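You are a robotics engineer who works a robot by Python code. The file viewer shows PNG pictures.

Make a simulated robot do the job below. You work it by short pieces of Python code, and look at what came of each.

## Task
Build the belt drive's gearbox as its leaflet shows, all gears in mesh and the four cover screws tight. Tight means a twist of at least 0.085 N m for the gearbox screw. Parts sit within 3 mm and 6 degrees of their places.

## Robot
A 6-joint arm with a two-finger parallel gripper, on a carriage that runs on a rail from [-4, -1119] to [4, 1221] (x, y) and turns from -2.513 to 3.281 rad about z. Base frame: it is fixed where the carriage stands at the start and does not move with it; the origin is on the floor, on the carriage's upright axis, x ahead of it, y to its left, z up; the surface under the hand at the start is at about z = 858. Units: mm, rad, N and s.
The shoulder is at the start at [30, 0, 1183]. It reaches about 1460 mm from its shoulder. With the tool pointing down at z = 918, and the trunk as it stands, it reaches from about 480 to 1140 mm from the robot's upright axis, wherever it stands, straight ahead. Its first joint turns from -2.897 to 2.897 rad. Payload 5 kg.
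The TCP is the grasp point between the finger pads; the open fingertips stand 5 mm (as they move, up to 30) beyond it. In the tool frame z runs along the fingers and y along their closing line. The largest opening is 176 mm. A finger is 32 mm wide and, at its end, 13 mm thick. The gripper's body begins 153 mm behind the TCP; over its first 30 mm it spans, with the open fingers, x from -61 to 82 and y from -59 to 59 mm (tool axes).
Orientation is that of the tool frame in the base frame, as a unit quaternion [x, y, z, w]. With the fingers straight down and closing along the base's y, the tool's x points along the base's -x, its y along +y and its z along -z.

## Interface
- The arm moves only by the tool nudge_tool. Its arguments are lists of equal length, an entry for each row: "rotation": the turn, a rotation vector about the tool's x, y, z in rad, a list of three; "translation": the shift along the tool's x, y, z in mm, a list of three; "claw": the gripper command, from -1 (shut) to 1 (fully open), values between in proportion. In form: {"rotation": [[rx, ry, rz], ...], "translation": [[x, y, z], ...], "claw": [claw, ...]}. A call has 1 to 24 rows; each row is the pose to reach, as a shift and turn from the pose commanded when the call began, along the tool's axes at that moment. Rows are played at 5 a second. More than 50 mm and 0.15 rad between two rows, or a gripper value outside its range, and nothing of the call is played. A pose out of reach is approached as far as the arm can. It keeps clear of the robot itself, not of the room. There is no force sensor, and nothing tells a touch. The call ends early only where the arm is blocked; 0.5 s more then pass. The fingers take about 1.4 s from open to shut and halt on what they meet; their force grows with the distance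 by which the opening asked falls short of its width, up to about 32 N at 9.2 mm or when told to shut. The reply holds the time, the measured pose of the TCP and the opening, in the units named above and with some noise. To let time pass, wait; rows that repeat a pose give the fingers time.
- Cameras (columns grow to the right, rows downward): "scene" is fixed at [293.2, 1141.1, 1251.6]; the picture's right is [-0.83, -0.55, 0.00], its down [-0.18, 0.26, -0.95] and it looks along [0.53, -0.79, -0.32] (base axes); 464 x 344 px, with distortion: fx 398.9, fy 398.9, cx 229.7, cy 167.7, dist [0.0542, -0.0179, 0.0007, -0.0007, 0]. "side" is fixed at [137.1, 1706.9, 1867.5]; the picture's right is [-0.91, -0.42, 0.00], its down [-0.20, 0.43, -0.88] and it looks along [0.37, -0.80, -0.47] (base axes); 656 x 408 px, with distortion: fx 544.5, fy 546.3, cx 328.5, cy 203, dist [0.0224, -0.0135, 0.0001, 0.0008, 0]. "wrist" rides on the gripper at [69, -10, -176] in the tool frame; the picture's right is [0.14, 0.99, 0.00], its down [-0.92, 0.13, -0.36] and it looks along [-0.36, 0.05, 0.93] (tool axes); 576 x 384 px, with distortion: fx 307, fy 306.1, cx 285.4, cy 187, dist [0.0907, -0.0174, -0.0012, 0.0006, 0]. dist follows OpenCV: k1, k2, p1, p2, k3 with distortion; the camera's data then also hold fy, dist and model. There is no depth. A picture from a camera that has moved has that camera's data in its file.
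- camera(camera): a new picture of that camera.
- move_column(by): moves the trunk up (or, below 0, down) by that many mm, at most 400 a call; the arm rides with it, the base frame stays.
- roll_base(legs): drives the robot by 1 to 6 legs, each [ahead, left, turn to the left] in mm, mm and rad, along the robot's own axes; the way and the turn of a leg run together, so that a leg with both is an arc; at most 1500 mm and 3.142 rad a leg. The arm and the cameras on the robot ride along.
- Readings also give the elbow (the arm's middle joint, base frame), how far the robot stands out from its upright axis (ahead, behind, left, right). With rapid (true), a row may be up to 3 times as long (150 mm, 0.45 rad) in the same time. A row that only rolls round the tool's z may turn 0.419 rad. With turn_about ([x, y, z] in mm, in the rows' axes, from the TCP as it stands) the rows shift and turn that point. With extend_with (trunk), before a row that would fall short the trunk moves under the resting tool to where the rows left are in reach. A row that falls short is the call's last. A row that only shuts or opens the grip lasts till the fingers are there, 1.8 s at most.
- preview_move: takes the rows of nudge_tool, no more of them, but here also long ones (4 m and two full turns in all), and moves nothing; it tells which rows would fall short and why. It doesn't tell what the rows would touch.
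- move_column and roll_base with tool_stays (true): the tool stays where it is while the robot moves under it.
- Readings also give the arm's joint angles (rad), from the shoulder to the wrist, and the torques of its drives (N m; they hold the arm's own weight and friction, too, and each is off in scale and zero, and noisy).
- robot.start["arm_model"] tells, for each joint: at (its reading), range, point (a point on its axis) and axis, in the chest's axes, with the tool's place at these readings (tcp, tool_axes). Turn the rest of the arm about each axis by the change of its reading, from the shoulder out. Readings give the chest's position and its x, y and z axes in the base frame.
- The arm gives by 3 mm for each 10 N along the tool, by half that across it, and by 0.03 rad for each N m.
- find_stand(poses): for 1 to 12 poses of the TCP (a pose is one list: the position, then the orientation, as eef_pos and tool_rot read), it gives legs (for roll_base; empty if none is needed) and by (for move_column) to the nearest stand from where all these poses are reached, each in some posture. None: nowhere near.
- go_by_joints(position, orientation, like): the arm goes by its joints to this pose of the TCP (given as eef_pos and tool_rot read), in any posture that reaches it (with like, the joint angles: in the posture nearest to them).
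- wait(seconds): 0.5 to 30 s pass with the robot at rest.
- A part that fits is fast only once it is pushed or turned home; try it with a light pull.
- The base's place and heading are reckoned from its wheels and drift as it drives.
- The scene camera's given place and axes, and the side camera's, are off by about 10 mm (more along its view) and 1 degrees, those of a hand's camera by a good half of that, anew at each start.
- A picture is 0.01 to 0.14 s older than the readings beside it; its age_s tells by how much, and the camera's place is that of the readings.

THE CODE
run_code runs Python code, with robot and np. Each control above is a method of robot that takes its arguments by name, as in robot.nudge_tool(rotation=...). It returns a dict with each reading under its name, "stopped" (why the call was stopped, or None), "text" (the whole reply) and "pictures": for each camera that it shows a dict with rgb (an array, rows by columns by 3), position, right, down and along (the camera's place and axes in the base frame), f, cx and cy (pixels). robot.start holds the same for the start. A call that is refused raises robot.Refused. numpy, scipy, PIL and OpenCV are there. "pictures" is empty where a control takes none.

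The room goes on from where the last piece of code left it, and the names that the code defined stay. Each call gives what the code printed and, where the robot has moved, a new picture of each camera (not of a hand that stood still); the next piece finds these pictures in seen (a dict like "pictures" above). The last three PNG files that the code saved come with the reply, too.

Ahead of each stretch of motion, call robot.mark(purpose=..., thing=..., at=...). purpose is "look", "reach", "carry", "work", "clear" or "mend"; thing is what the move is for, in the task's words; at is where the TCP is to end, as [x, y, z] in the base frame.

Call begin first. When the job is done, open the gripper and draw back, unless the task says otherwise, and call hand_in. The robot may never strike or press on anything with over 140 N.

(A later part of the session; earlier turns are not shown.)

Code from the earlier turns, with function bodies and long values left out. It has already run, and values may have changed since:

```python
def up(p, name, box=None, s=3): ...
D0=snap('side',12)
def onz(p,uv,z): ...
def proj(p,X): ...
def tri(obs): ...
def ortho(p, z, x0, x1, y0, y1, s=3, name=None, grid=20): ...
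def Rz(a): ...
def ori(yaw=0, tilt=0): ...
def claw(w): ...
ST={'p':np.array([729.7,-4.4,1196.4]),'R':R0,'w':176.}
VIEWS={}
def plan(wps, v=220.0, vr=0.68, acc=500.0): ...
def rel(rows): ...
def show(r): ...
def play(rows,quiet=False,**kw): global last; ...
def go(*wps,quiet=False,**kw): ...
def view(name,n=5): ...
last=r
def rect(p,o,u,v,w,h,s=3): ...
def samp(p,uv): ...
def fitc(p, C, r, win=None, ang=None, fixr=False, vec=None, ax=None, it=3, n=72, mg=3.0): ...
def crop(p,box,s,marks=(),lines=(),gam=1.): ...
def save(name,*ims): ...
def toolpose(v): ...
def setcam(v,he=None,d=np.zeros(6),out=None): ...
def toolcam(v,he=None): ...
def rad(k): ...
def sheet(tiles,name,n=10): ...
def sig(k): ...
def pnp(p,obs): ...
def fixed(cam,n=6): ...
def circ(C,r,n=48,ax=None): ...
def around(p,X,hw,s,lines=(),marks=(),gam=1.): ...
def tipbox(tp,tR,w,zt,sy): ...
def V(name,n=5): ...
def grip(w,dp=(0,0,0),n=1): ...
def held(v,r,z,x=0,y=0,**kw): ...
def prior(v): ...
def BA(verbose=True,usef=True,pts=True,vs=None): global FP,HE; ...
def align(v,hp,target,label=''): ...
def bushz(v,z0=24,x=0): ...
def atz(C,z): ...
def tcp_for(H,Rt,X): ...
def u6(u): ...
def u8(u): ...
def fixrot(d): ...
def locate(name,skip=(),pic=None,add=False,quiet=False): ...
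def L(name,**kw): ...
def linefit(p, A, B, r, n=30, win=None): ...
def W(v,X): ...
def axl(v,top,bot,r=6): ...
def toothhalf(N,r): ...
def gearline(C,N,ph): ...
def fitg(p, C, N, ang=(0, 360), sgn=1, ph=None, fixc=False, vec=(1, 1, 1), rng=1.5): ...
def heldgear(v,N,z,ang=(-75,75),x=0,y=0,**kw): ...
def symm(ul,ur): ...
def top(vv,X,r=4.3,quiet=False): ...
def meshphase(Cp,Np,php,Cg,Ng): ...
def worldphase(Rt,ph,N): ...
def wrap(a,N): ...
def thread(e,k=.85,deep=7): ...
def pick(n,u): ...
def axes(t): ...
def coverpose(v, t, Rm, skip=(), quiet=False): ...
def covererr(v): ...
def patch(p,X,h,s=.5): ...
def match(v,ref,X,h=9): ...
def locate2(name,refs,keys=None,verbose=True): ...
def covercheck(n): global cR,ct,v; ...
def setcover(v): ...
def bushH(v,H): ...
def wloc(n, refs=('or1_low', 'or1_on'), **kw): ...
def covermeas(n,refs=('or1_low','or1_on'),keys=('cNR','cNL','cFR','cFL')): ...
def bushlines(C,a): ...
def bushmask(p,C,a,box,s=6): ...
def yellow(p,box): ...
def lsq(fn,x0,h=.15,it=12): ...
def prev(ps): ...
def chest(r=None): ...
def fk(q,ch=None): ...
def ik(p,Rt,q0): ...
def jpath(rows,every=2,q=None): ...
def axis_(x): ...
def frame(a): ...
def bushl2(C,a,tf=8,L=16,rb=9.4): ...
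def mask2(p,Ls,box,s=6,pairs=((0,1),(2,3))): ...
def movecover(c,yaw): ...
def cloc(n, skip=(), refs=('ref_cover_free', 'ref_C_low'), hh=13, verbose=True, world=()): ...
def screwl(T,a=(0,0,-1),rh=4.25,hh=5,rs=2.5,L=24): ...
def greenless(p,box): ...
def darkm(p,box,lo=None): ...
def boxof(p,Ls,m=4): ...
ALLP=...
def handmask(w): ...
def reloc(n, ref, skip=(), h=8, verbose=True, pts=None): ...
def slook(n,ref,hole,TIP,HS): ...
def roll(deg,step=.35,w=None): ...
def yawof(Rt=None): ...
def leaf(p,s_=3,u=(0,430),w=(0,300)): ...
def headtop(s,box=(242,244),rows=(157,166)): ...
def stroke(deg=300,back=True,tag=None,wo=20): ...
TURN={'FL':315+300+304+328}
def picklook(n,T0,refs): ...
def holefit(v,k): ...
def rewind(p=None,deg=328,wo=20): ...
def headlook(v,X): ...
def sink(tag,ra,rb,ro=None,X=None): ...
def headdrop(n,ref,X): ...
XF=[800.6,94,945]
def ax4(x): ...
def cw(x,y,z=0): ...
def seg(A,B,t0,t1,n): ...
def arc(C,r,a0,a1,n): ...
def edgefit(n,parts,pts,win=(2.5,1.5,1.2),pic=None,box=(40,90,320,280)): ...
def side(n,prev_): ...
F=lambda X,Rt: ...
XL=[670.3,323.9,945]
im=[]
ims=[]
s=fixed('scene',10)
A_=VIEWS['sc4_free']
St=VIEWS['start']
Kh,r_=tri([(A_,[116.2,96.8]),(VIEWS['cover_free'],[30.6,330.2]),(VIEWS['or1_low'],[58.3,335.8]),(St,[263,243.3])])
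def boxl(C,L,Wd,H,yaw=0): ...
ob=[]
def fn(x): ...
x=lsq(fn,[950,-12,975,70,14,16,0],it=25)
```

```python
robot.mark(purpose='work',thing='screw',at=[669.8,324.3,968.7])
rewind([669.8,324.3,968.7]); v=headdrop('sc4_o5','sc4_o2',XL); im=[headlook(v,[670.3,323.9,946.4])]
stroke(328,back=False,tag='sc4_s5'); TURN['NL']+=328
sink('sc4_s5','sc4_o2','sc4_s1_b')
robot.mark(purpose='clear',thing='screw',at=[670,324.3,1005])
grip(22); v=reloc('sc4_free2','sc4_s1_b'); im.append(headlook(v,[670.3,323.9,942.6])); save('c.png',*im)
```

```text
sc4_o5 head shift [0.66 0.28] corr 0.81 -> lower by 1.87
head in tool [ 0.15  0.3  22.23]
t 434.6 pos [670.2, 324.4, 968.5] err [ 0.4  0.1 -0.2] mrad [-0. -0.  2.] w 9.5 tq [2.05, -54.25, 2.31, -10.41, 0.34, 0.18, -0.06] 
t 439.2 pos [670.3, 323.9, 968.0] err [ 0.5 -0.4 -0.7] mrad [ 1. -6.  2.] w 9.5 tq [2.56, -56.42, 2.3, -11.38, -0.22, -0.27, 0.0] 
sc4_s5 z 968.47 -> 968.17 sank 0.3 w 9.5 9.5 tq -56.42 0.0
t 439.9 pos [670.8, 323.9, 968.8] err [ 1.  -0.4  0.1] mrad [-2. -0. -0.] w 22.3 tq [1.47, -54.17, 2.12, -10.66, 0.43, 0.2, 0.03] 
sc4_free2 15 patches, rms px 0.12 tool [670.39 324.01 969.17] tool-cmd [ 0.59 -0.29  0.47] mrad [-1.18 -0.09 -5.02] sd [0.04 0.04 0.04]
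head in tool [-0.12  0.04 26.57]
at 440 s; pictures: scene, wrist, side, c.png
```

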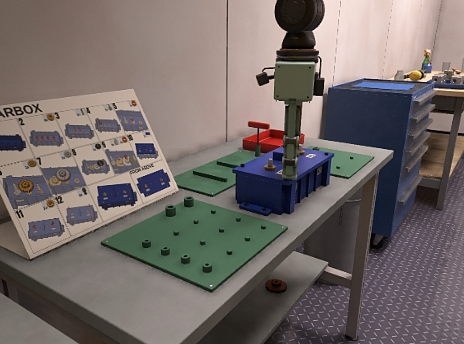

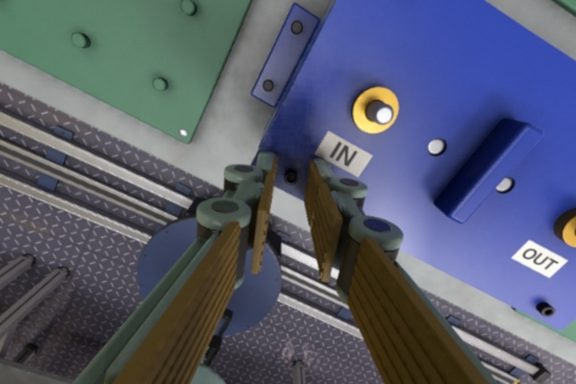

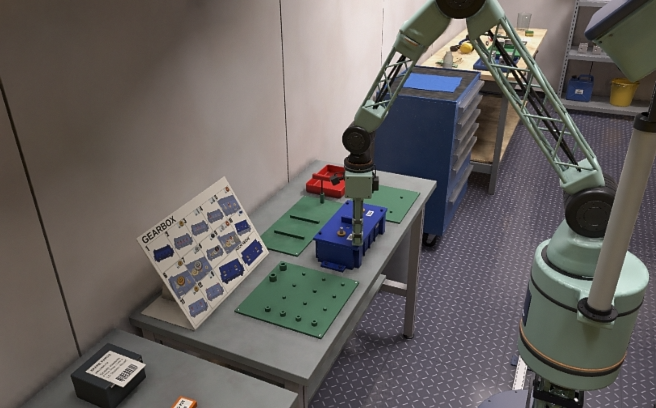

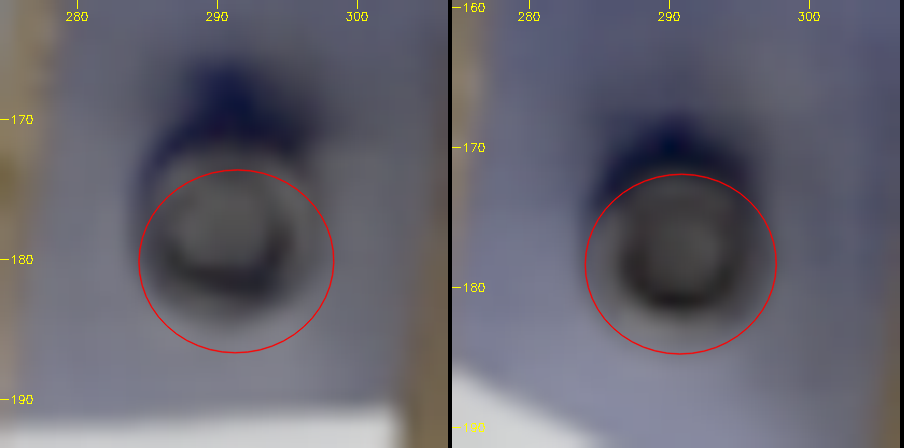

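```python
def hop(tgt,yaw1,zt=1003,w=22,vr=.73):
    p0=ST['p'].copy(); y0=yawof(); y0=y0-360 if y0>90 and last['joint angles'][6]>0 else y0; tgt=np.array(tgt,float); a=np.r_[p0[:2],zt]; b=np.r_[tgt[:2],zt]
    Y=lambda t:ori(y0+(yaw1-y0)*t)
    return plan([dict(p=a,R=Y(.12),r=12,w=w),dict(p=a+(b-a)/2,R=Y(.5),r=0),dict(p=b,R=Y(.88),r=12),dict(p=tgt,R=Y(1))],vr=vr)
robot.mark(purpose='reach',thing='screw',at=[801.2,324.2,968.7])
rows=hop([801.2,324.2,968.7],167); jpath(rows,8); play(rows)
v=reloc('FL_o','sc1_in3'); im=[headlook(v,[802.2,323.8,943.2])]; save('c.png',*im)
```

```text
0 [670. 324. 971.] [-0.1   0.57  2.1   0.    0.46  2.84]
8 [ 685.  324. 1003.] [-0.1   0.55  2.05 -0.    0.54  1.71]
16 [ 720.  324. 1003.] [-0.09  0.58  1.97 -0.    0.59  0.54]
24 [ 755.  324. 1003.] [-0.09  0.62  1.89 -0.    0.63 -0.63]
32 [ 791.  324. 1003.] [-0.08  0.65  1.81 -0.    0.68 -1.79]
40 [801. 324. 969.] [-0.08  0.7   1.79 -0.    0.64 -2.82]
40 [801. 324. 969.] [-0.08  0.7   1.79 -0.    0.64 -2.82]
max step [0.   0.01 0.01 0.   0.01 0.15]
t 444.6 pos [739.3, 322.2, 1005.3] err [ 1.59 -2.05  2.3 ] mrad [-2.  6.  6.] w 22.3 tq [1.32, -59.11, 2.26, -12.35, 0.28, 0.14, -0.06] 
t 449.0 pos [801.9, 323.0, 969.4] err [ 0.7 -1.2  0.7] mrad [0. 4. 4.] w 22.3 tq [1.51, -64.08, 2.21, -12.33, 0.31, 0.24, 0.02] 
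FL_o 12 patches, rms px 0.07 tool [802.34 323.13 968.39] tool-cmd [ 1.14 -1.07 -0.31] mrad [1.12 0.97 1.09] sd [0.06 0.07 0.04]
head in tool [-0.25 -0.6  25.19]
at 449 s; pictures: scene, wrist, side, c.png
```

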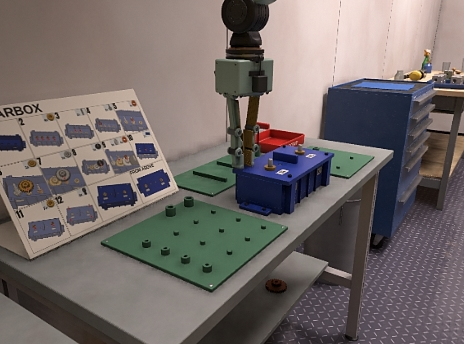

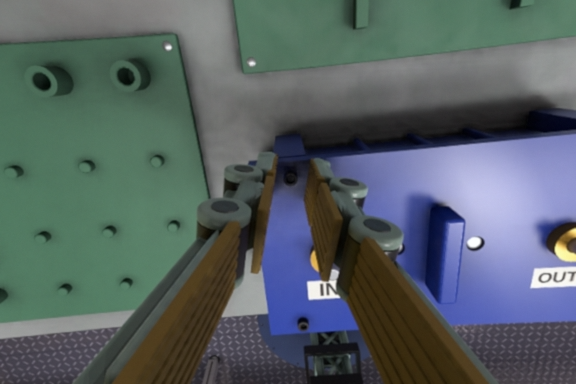

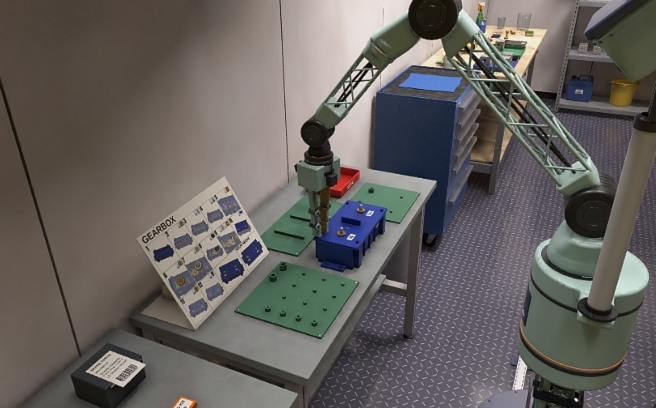

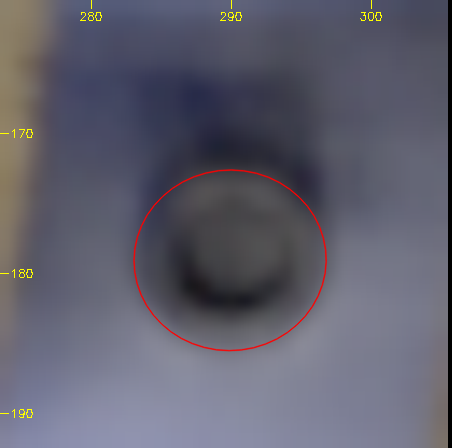

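```python
robot.mark(purpose='work',thing='screw',at=[801.2,324.5,968.7])
grip(0,dp=(0,.3,0)); view('FL_a'); play(roll(328,.4)); view('FL_b'); TURN['FL']+=328
sink('FL','FL_o','sc1_t2')
robot.mark(purpose='clear',thing='screw',at=[801.2,324.5,1003])
grip(22); view('FL_free')
robot.mark(purpose='reach',thing='screw',at=[800.3,94.1,968.5])
rows=hop([800.3,94.1,968.5],152); jpath(rows,10); play(rows)
v=reloc('FR_o','sc3_o2'); v=headdrop('FR_o','sc3_o2',XF); im=[headlook(v,[800.6,94,943.2])]; save('c.png',*im)
```

```text
t 449.9 pos [801.9, 323.3, 969.6] err [ 0.7 -1.2  0.9] mrad [-2.  4.  4.] w 8.8 tq [1.47, -64.46, 2.9, -12.84, 0.61, 0.05, 0.1] 
t 454.2 pos [801.8, 323.3, 969.2] err [ 0.6 -1.2  0.5] mrad [-4. -1. -4.] w 8.4 tq [-1.35, -63.92, 2.73, -12.23, 1.42, 0.62, -0.08] 
FL z 968.8 -> 968.55 sank 0.26 w 8.8 8.4 tq -63.92 -0.08
t 455.0 pos [801.6, 324.9, 968.5] err [ 0.4  0.4 -0.2] mrad [-4. -1. -4.] w 21.7 tq [2.06, -64.05, 2.5, -13.77, 0.44, 0.18, -0.04] 
0 [801. 324. 971.] [-0.08  0.7   1.79 -0.    0.65  2.86]
10 [ 801.  281. 1003.] [-0.03  0.66  1.79 -0.    0.69  1.4 ]
20 [ 801.  201. 1003.] [ 0.08  0.66  1.78 -0.    0.7  -0.13]
30 [ 800.  122. 1003.] [ 0.18  0.67  1.76  0.    0.71 -1.67]
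39 [800.  94. 968.] [ 0.21  0.72  1.76  0.    0.66 -2.86]
max step [0.01 0.01 0.   0.   0.01 0.15]
t 459.5 pos [799.9, 209.9, 1004.1] err [-0.85  0.6   1.1 ] mrad [ 4. -2. -1.] w 21.7 tq [1.71, -62.92, 2.3, -13.69, 0.38, 0.04, -0.1] 
t 463.9 pos [800.5, 95.4, 968.7] err [0.2 1.3 0.2] mrad [ 2.  1. -0.] w 21.7 tq [1.19, -64.69, 2.76, -13.81, 0.41, 0.04, -0.02] 
FR_o 7 patches, rms px 0.06 tool [799.89  94.01 968.87] tool-cmd [-0.41 -0.09  0.37] mrad [ 0.24 -2.18  0.97] sd [0.08 0.1  0.06]
FR_o head shift [ 0.87 -0.1 ] corr 0.84 -> lower by 2.44
head in tool [ 0.58 -0.29 25.67]
at 464 s; pictures: scene, wrist, side, c.png
```

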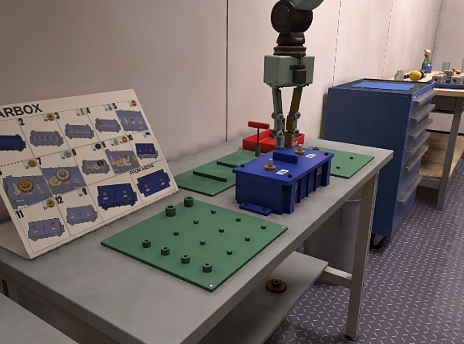

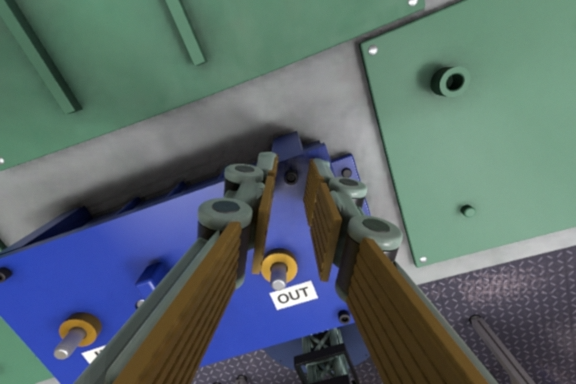

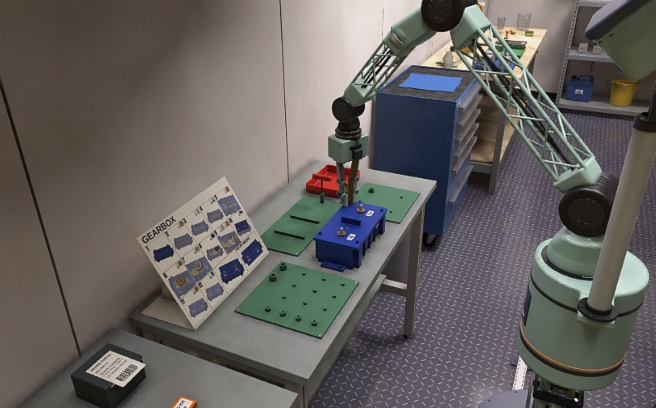

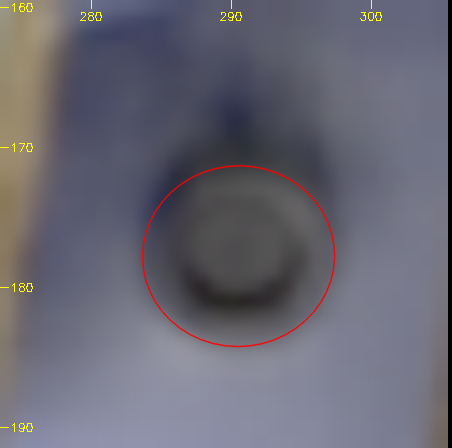

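```python
robot.mark(purpose='work',thing='screw',at=[800.7,94.1,968.5])
grip(0,dp=(.4,0,0)); view('FR_a'); play(roll(328,.4)); view('FR_b'); TURN['FR']+=328
robot.mark(purpose='clear',thing='screw',at=[800.7,94.1,1003])
grip(22); view('FR_free')
KG=np.array([955.8,-16.7,984.8])
robot.mark(purpose='reach',thing='hex key',at=KG.tolist())
rows=plan([dict(p=[801,94,1030],R=ori(-165),r=25,w=30),dict(p=KG+[-5,3,45],R=ori(-95),w=92,r=22),dict(p=KG,R=ori(-90),w=92,v=80)],vr=.7); jpath(rows,2); print([round(r[2]) for r in rows])
play(rows)
v=L('key_down',skip=['cNR','cNL','cFR','cFL'],pic='w.png')
```

```text
t 464.6 pos [800.7, 95.4, 968.5] err [0.  1.3 0. ] mrad [ 2.  1. -0.] w 8.3 tq [2.25, -64.45, 2.42, -13.68, 0.46, 0.18, -0.06] 
t 469.4 pos [800.7, 94.9, 968.4] err [ 0.   0.8 -0.1] mrad [-2.  4. -2.] w 8.3 tq [-0.87, -70.9, 2.05, -17.68, 0.79, -0.53, -0.06] 
t 470.8 pos [800.9, 93.1, 969.0] err [ 0.2 -1.   0.5] mrad [-2.  4. -2.] w 21.7 tq [1.82, -66.01, 2.06, -13.59, 0.42, 0.11, -0.02] 
0 [801.  94. 982.] [ 0.21  0.7   1.76 -0.    0.68  2.82]
2 [ 811.   87. 1030.] [ 0.22  0.66  1.7  -0.    0.78  2.58]
4 [ 845.   63. 1030.] [ 0.24  0.71  1.6  -0.    0.83  2.29]
6 [ 878.   39. 1030.] [ 0.26  0.76  1.49 -0.    0.89  2.  ]
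8 [ 911.   15. 1030.] [ 0.27  0.81  1.38 -0.    0.95  1.72]
10 [ 943.   -8. 1030.] [ 0.29  0.87  1.25 -0.    1.02  1.44]
12 [ 953.  -15. 1012.] [ 0.29  0.9   1.23 -0.    1.02  1.34]
14 [956. -17. 985.] [ 0.29  0.92  1.23 -0.    0.99  1.29]
14 [956. -17. 985.] [ 0.29  0.92  1.23 -0.    0.99  1.29]
max step [0.01 0.03 0.06 0.   0.05 0.15]
[24, 28, 34, 41, 48, 55, 62, 69, 76, 82, 89, 92, 92, 92, 92]
t 474.2 pos [955.4, -16.3, 984.6] err [-0.4  0.4 -0.2] mrad [0. 0. 6.] w 91.7 tq [1.64, -80.69, 2.26, -17.79, 0.24, 0.17, 0.0] 
key_down loc {} 
  tool [955.32 -15.86 985.52] tool-cmd [-0.48  0.84  0.72] mrad [ 1.2  -0.05  5.2 ] sd [0.62 0.62 0.62]
at 474 s; pictures: scene, wrist, side, w.png
```

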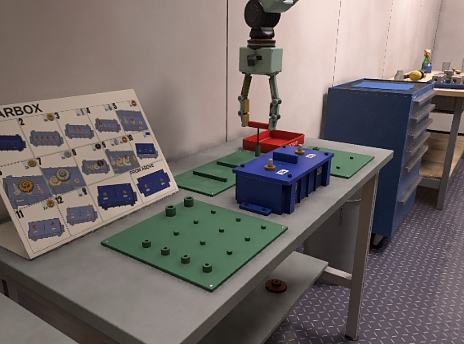

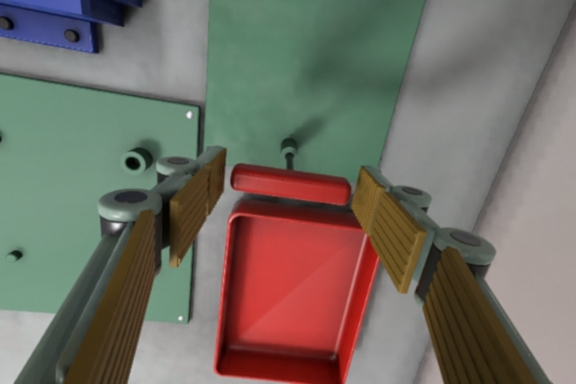

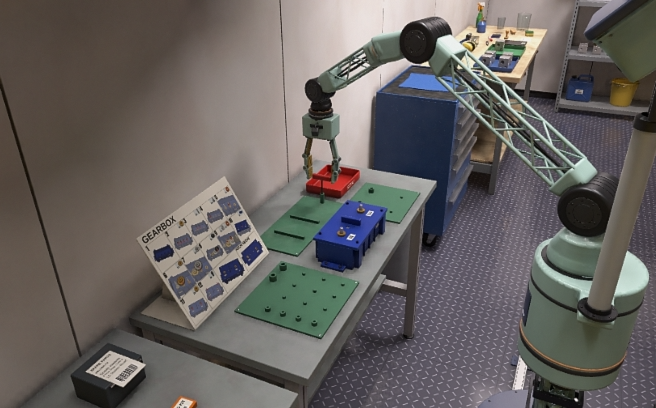

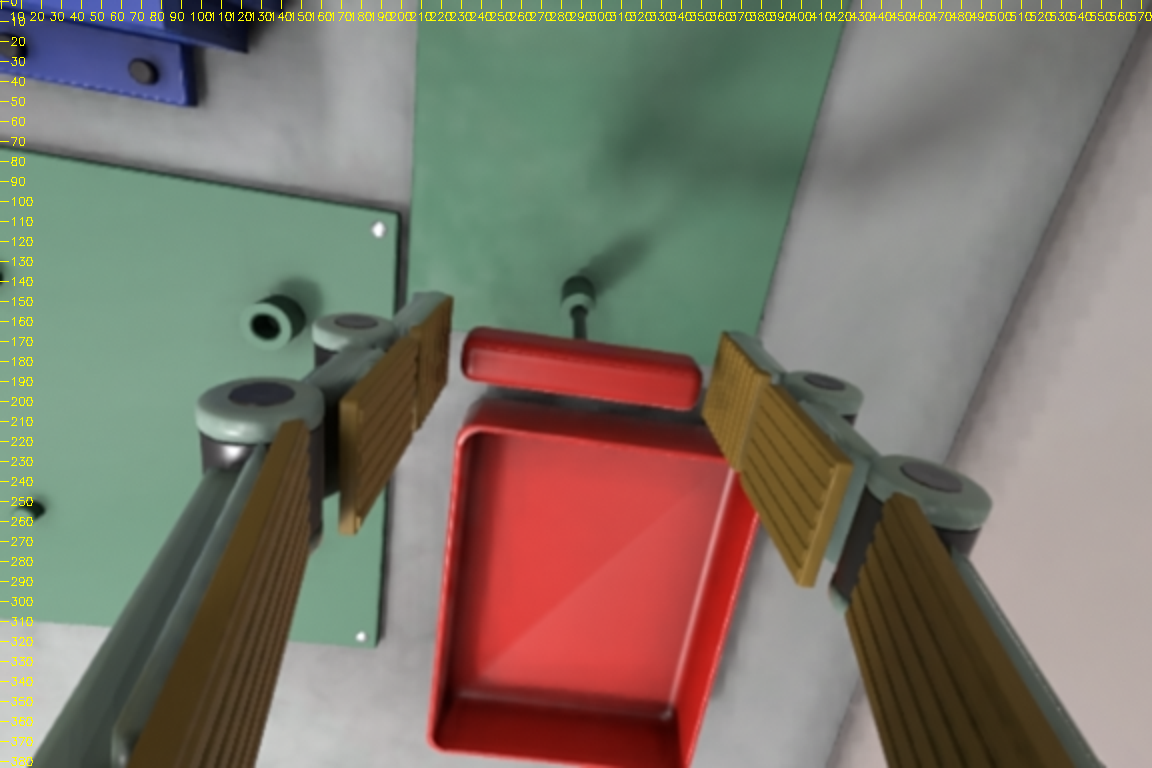

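```python
v=reloc('key_down','sc3_low',pts={k:ALLP[k] for k in ['q3','q6','mc2','pg','ft4']}|{'m':[863,-2,856.5]})
tc=toolcam(v)
b=(225,155,356,212); x0,y0,x1,y1=b; I=v['f32'][y0:y1,x0:x1]
C0=(np.array([955.8,-16.7,974.2])-v['tp'])@v['tR']; print(C0)
def barl(C,L=74,Wd=14,H=16,yaw=0):
    Q=Rz(yaw); c=[np.array(C)+Q.apply([b_*Wd/2,a*L/2,0]) for a,b_ in((-1,-1),(1,-1),(1,1),(-1,1),(-1,-1))]; return [np.array(c),np.array(c)+[0,0,H]]
f=fitc(v,onz(v,[288.7,149.5],896.4),8,ang=[(20,160)],it=4); print('holder',f['C'],f['r']); 
save('c.png',crop(tc,(220,130,360,220),10,lines=[(proj(tc,l),(255,0,0)) for l in barl(C0)]+[(proj(v,circ(f['C'],f['r'])),(255,0,0)),(proj(v,circ(f['C'],3.3)),(255,0,0))],gam=.7))
print(tri([(v,[288.7,149.5]),(VIEWS['cover_free'],[30.6,330.2]),(VIEWS['or1_low'],[58.3,335.8]),(A_,[116.2,96.8])]))
```

```text
key_down 3 patches, rms px 0.07 tool [954.18 -15.39 984.37] tool-cmd [-1.62  1.31 -0.43] mrad [ 1.67 -0.07  5.84] sd [0.23 0.25 0.47]
[-1.34  1.61 10.17]
holder [951.96  -6.85 896.4 ] 7.169159626123502
(array([952.43, -12.59, 898.54]), [2.72, 1.96, 2.05, 1.75])
at 474 s; pictures: c.png
```

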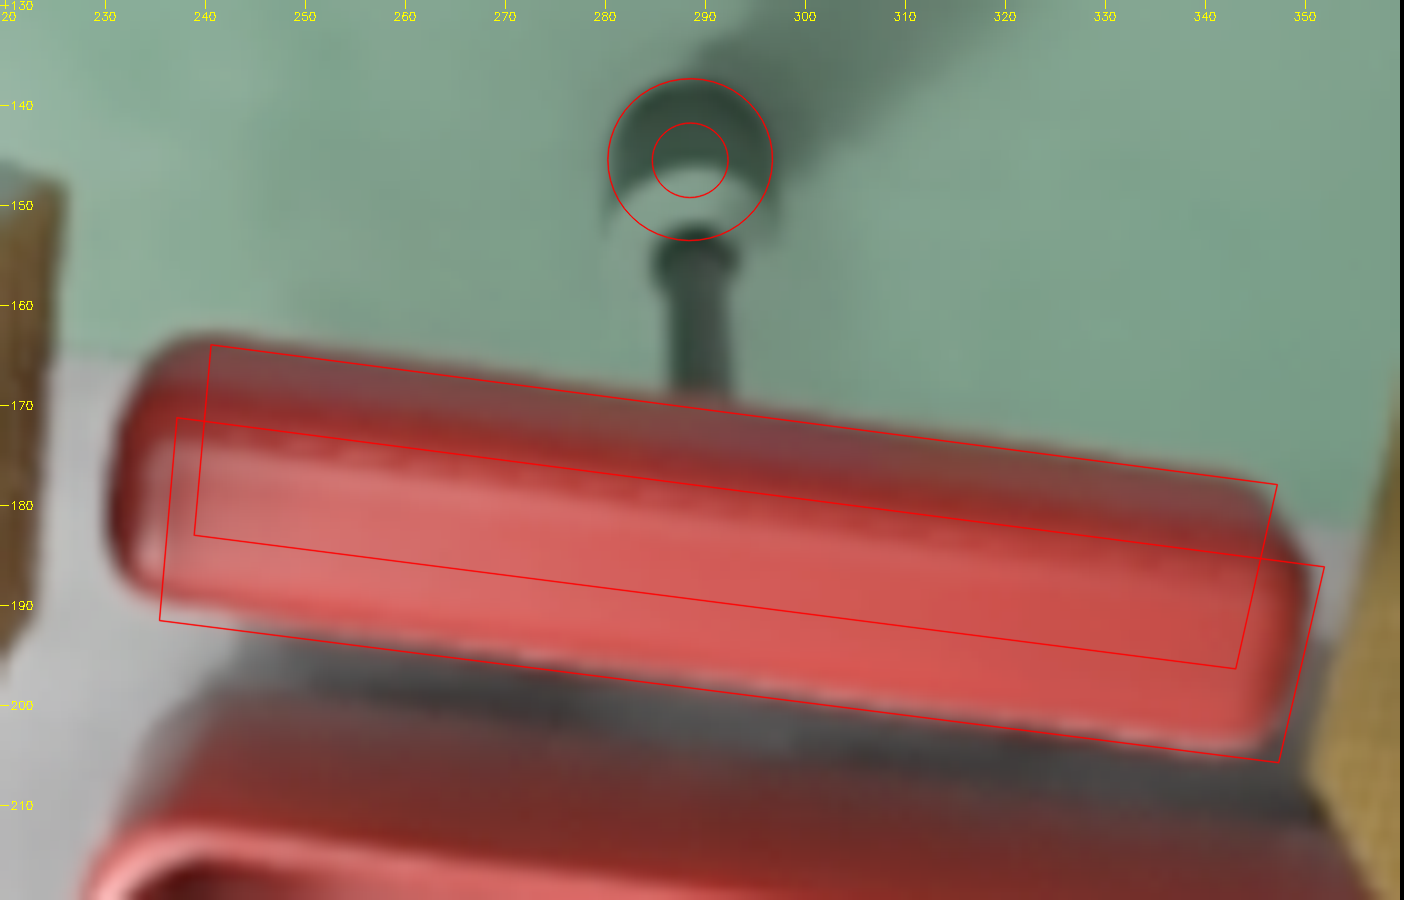

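```python
Kt=onz(tc,[289.0,155.7],v['tp'][2]-896.4); print('holder in tool',Kt,'world',W(v,Kt),'foot',onz(tc,[288.6,144.6],v['tp'][2]-856.5))
KH=W(v,Kt)
d=ST['R'].apply([-1.0,-.2,0])
play([(ST['p']+d,ST['R'],84),(ST['p']+d,ST['R'],73)])
ALLP.update({'m':[863,-2,856.5],'m2':[863,-222,856.5],'tr':[900,-70,885],'tr2':[1000,-70,885],'ft5':[770,45,857]})
v=reloc('key_held','key_down'); tc=toolcam(v); C1=np.array([0,-.1,v['tp'][2]-974.2]); print('holder in tool',(KH-v['tp'])@v['tR'])
save('c.png',crop(tc,(220,130,360,220),10,lines=[(proj(tc,l),(255,0,0)) for l in barl(C1,78)]+[(proj(v,circ(KH,3.6)),(255,0,0))],gam=.7))
s=fixed('scene',10); save('s.png',around(s,[955,-16,950],(30,30),12,gam=.7))
```

```text
holder in tool [-0.56 -0.47 87.97] world [953.72 -15.81 896.4 ] foot [  0.05  -0.5  127.87]
t 475.0 pos [953.3, -17.5, 985.5] err [-2.3  0.2  0.7] mrad [ 1. -1.  0.] w 80.2 tq [2.0, -77.99, 2.69, -17.48, 0.26, 0.01, 0.0] 
key_held 7 patches, rms px 0.07 tool [953.02 -16.28 984.97] tool-cmd [-2.58  1.42  0.17] mrad [ 0.92 -1.3   0.2 ] sd [0.17 0.24 0.34]
holder in tool [ 0.39  0.58 88.58]
at 475 s; pictures: scene, wrist, side, c.png, s.png
```

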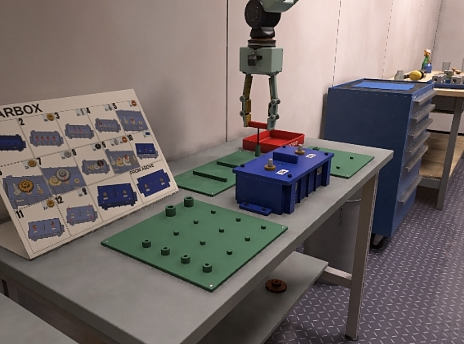

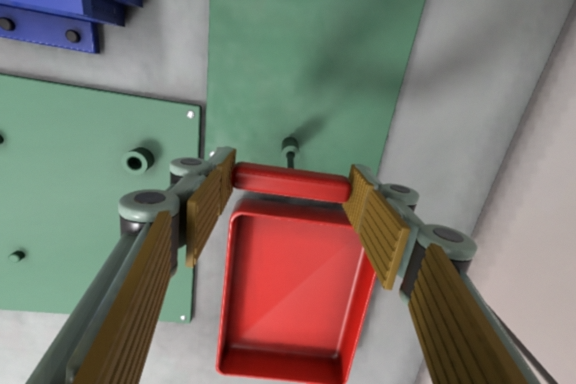

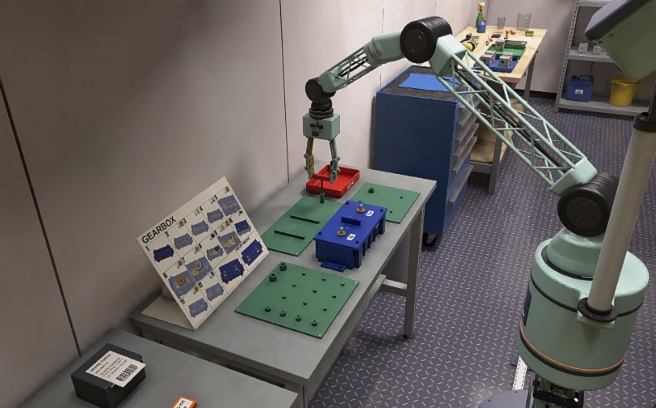

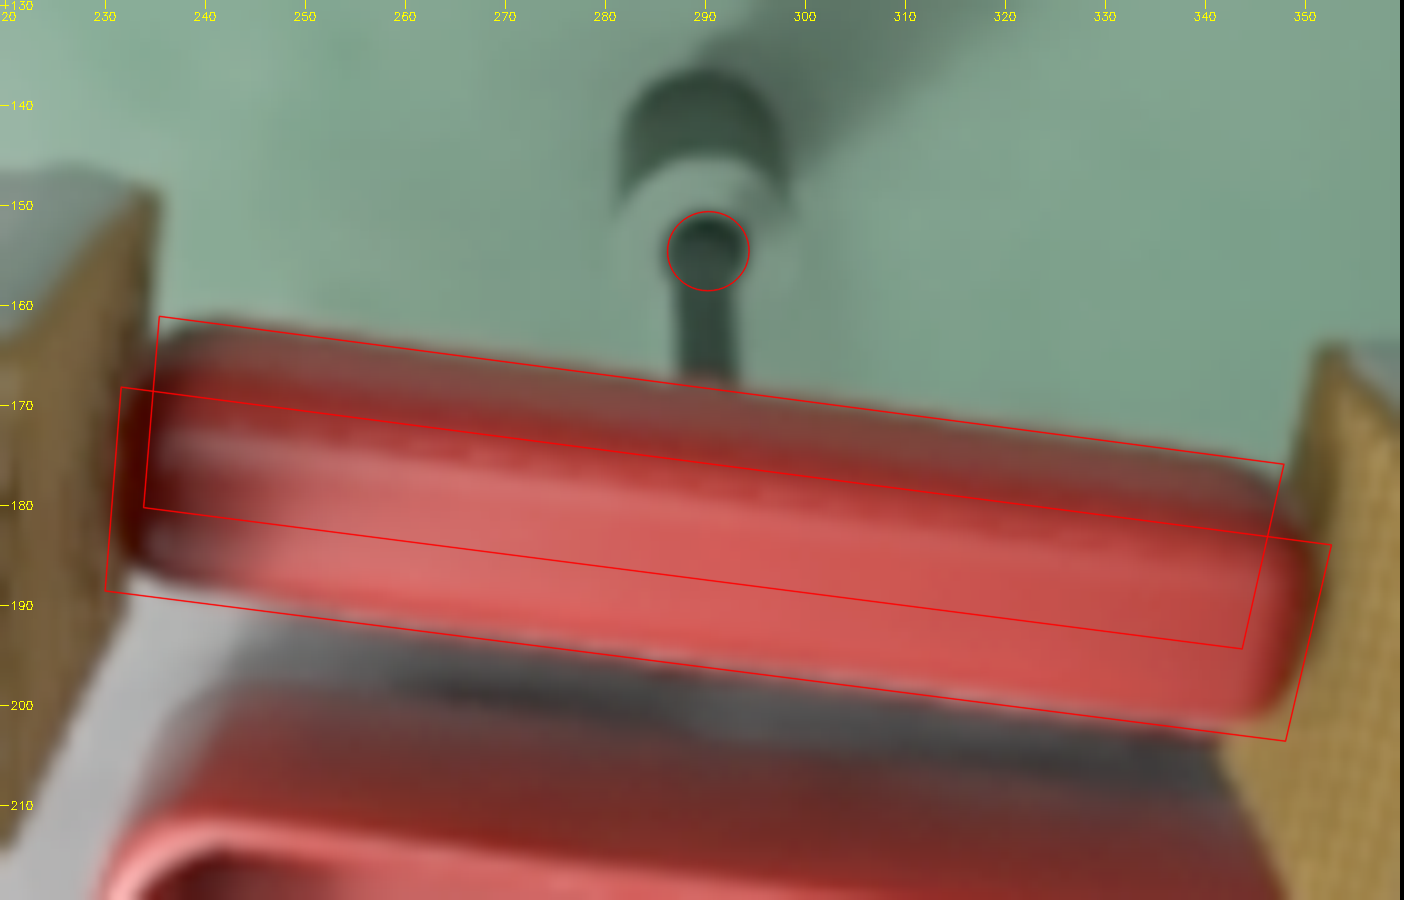

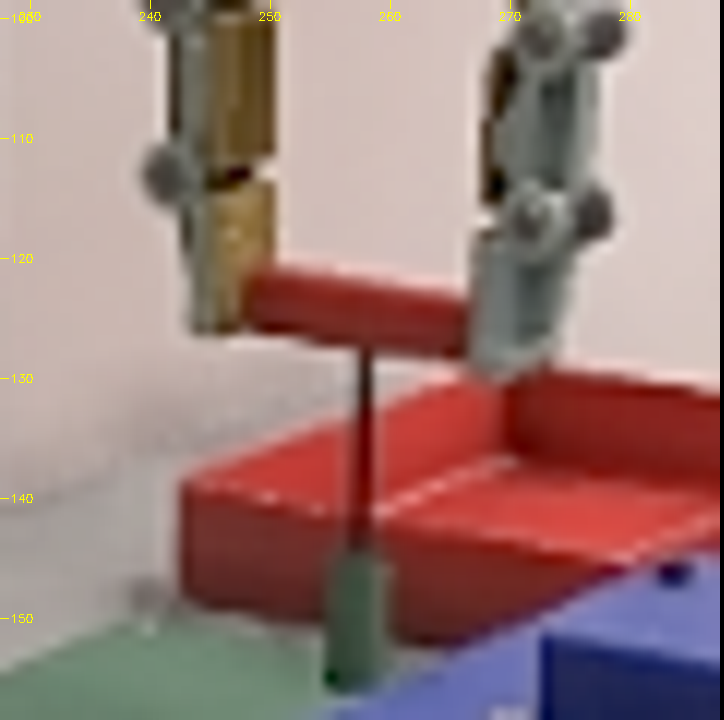

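```python
KCMD=dict(ST); KTOOL=v['tp'].copy()
grip(76.2)
SH={'NR':np.array([670.1,93.95,942.6]),'NL':np.array([670.3,323.9,942.6]),'FL':np.array([802.2,323.8,942.6]),'FR':np.array([800.9,93.9,942.6])}
tgt=SH['NR']+[-.8,.5,128.5+12]; p=ST['p'].copy()
robot.mark(purpose='carry',thing='hex key',at=tgt.tolist())
rows=plan([dict(p=p+[0,0,55],r=10,v=110),dict(p=p+[-25,8,110],R=ori(-70),r=35),dict(p=[800,40,1102],R=ori(40),r=40),dict(p=tgt+[0,0,18],R=ori(146),r=14),dict(p=tgt,R=ori(150),v=50)],vr=.73); jpath(rows,4)
play(rows)
view('kNR_low'); v=cloc('kNR_low',skip=['cNR','cNL','cFR','cFL'],world=['f1','f2']); tc=toolcam(v); up(v,'w.png',s=2)
Ht=(SH['NR']-v['tp'])@v['tR']; print('head in tool',Ht)
save('c.png',around(tc,[0,0,120],(22,22),16,gam=.6,lines=[circ([0,0,128.5],2.2),circ(Ht,4.7)]),around(tc,[0,0,120],(22,22),16,gam=.6))
s=fixed('scene',12); s2=fixed('side',12); X=W(v,[0,0,128.5]); save('s.png',around(s,X,(20,26),14,gam=.7,marks=[X,SH['NR']]),around(s2,X,(20,26),14,gam=.7,marks=[X,SH['NR']]))
```

```text
t 475.5 pos [953.2, -17.5, 985.5] err [-2.4  0.2  0.7] mrad [ 1. -1.  0.] w 80.2 tq [1.8, -78.4, 1.61, -18.05, 0.48, 0.22, -0.04] 
0 [956. -18. 998.] [0.29 0.91 1.22 0.   1.01 1.28]
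4 [ 937.  -12. 1080.] [0.29 0.82 1.23 0.   1.09 1.03]
8 [ 898.    3. 1097.] [0.29 0.75 1.36 0.   1.04 0.46]
12 [ 859.   17. 1099.] [ 0.29  0.69  1.48  0.    0.98 -0.11]
16 [ 821.   32. 1101.] [ 0.28  0.63  1.59  0.    0.92 -0.67]
20 [ 781.   48. 1102.] [ 0.28  0.57  1.7   0.    0.87 -1.24]
24 [ 741.   65. 1102.] [ 0.27  0.52  1.81  0.    0.81 -1.8 ]
28 [ 700.   82. 1101.] [ 0.26  0.47  1.91 -0.    0.76 -2.36]
32 [ 670.   94. 1098.] [ 0.25  0.43  1.99  0.    0.72 -2.8 ]
34 [ 669.   94. 1083.] [ 0.25  0.45  2.   -0.    0.69 -2.86]
max step [0.   0.03 0.03 0.   0.03 0.14]
t 479.6 pos [809.6, 34.6, 1100.7] err [-1.2  -1.29 -0.7 ] mrad [-2.  1.  4.] w 76.0 tq [1.77, -64.15, 2.66, -16.5, 0.26, -0.08, -0.03] 
t 483.3 pos [670.2, 95.7, 1083.8] err [0.9  1.25 0.7 ] mrad [-2.  1.  4.] w 76.0 tq [1.9, -51.93, 2.41, -14.68, 0.47, 0.12, 0.02] 
kNR_low {'lo1': [-0.2, -0.2], 'lo2': [-0.2, -0.1], 'li1': [-0.0, 0.1], 'li2': [0.1, 0.0], 'f1': [0.1, 0.0], 'f2': [0.1, 0.1]} 
  tool [ 671.57   95.43 1083.11] tool-cmd [2.27 0.98 0.01] mrad [-2.46 -0.86  3.6 ] sd [0.21 0.21 0.25 0.97 1.05 0.6 ]
head in tool [ -0.82   1.78 140.51]
at 483 s; pictures: scene, wrist, side, w.png, c.png, s.png
```

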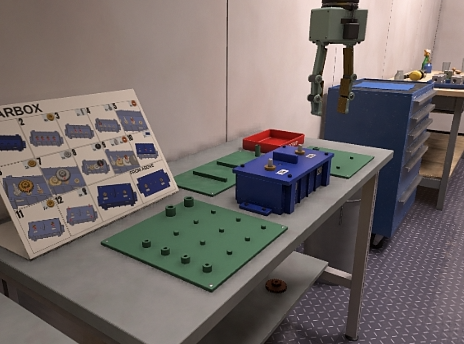

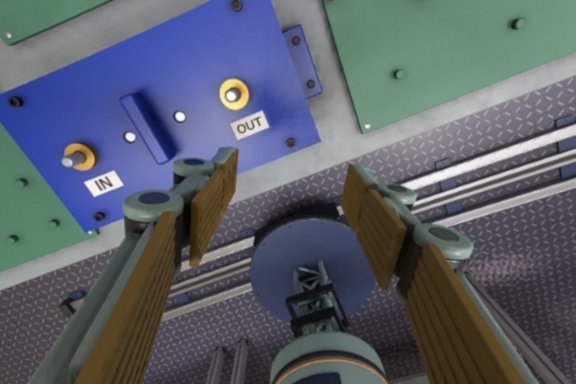

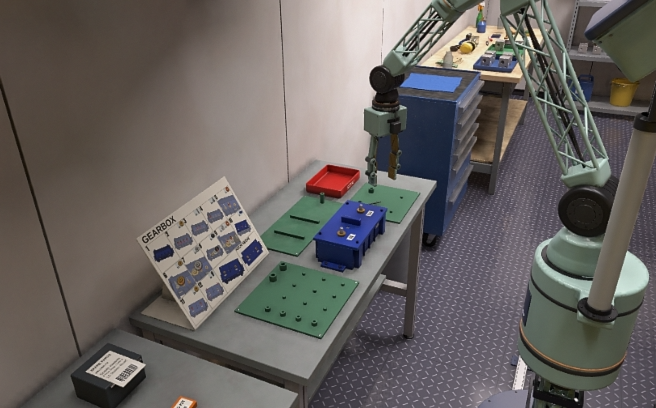

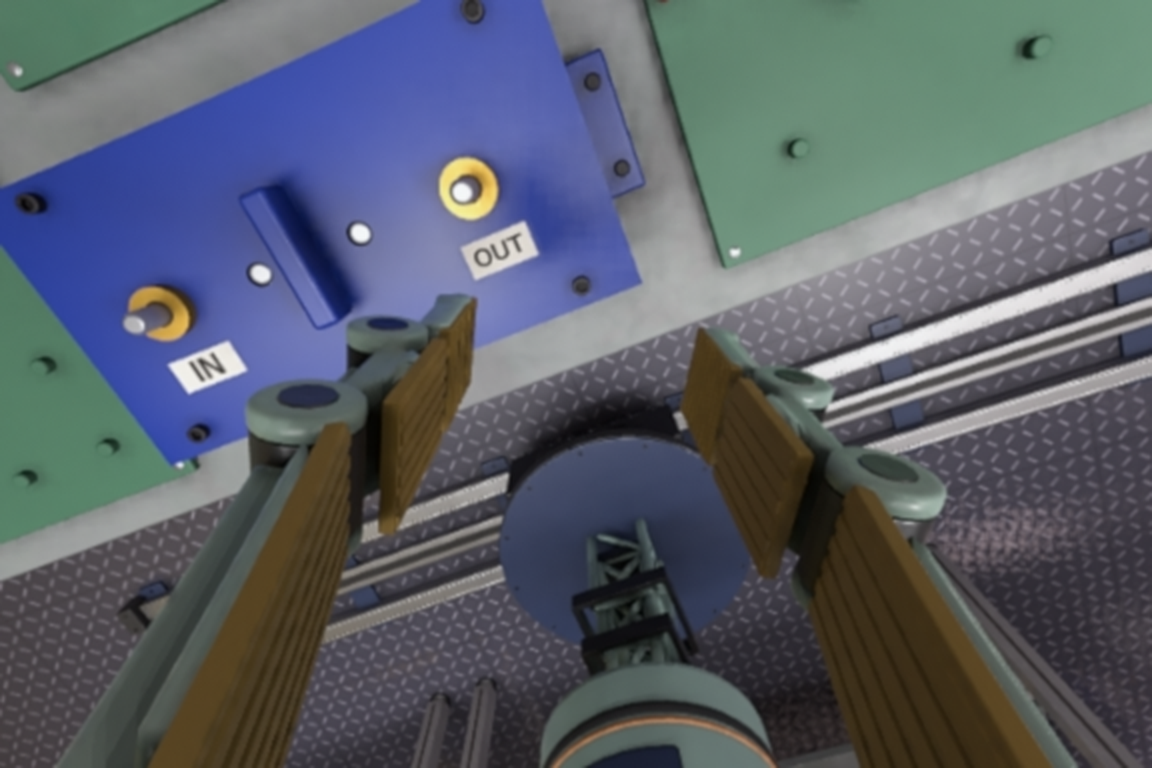

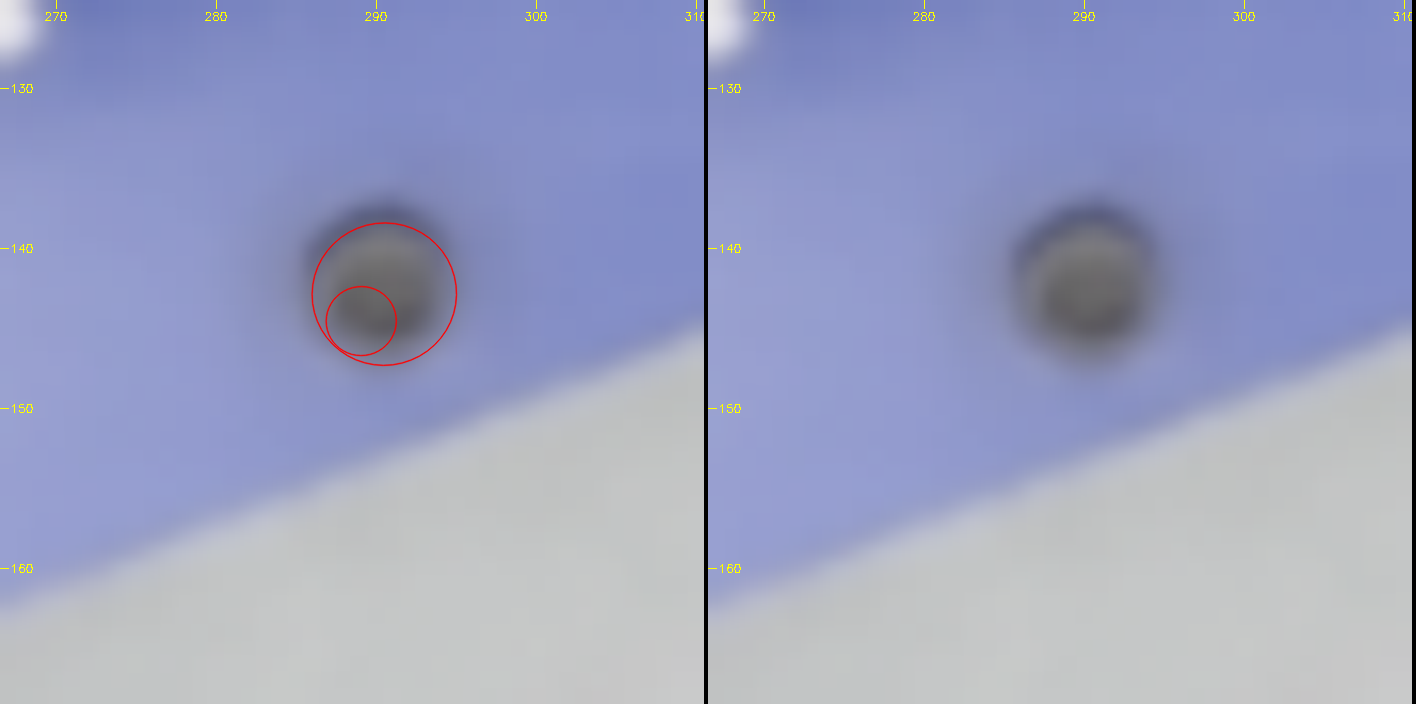

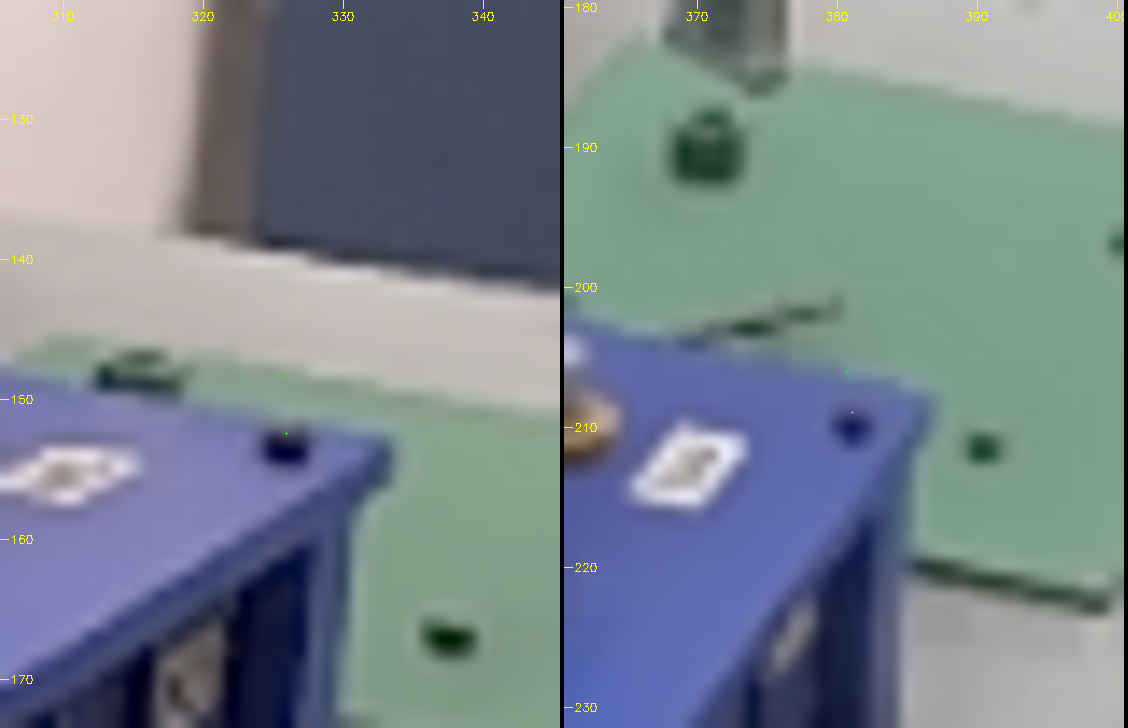

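```python
up(s2,'a.png',box=(290,150,440,260),s=8)
up(v,'b.png',box=(280,0,480,100),s=6)
print(onz(s2,[380,201.3],859),onz(s2,[368.5,204],861),onz(v,[331,0],865))
d=np.abs(s2['f32']/s2['f32'].mean()-D0['f32']/D0['f32'].mean()).sum(-1) if 'f32' in D0 else None
up(D0,'c.png',box=(290,150,440,260),s=8)
```

```text
[ 744.15 -109.59  859.  ] [776.51 -66.73 861.  ] [782.     1.28 865.  ]
at 483 s; pictures: a.png, b.png, c.png
```

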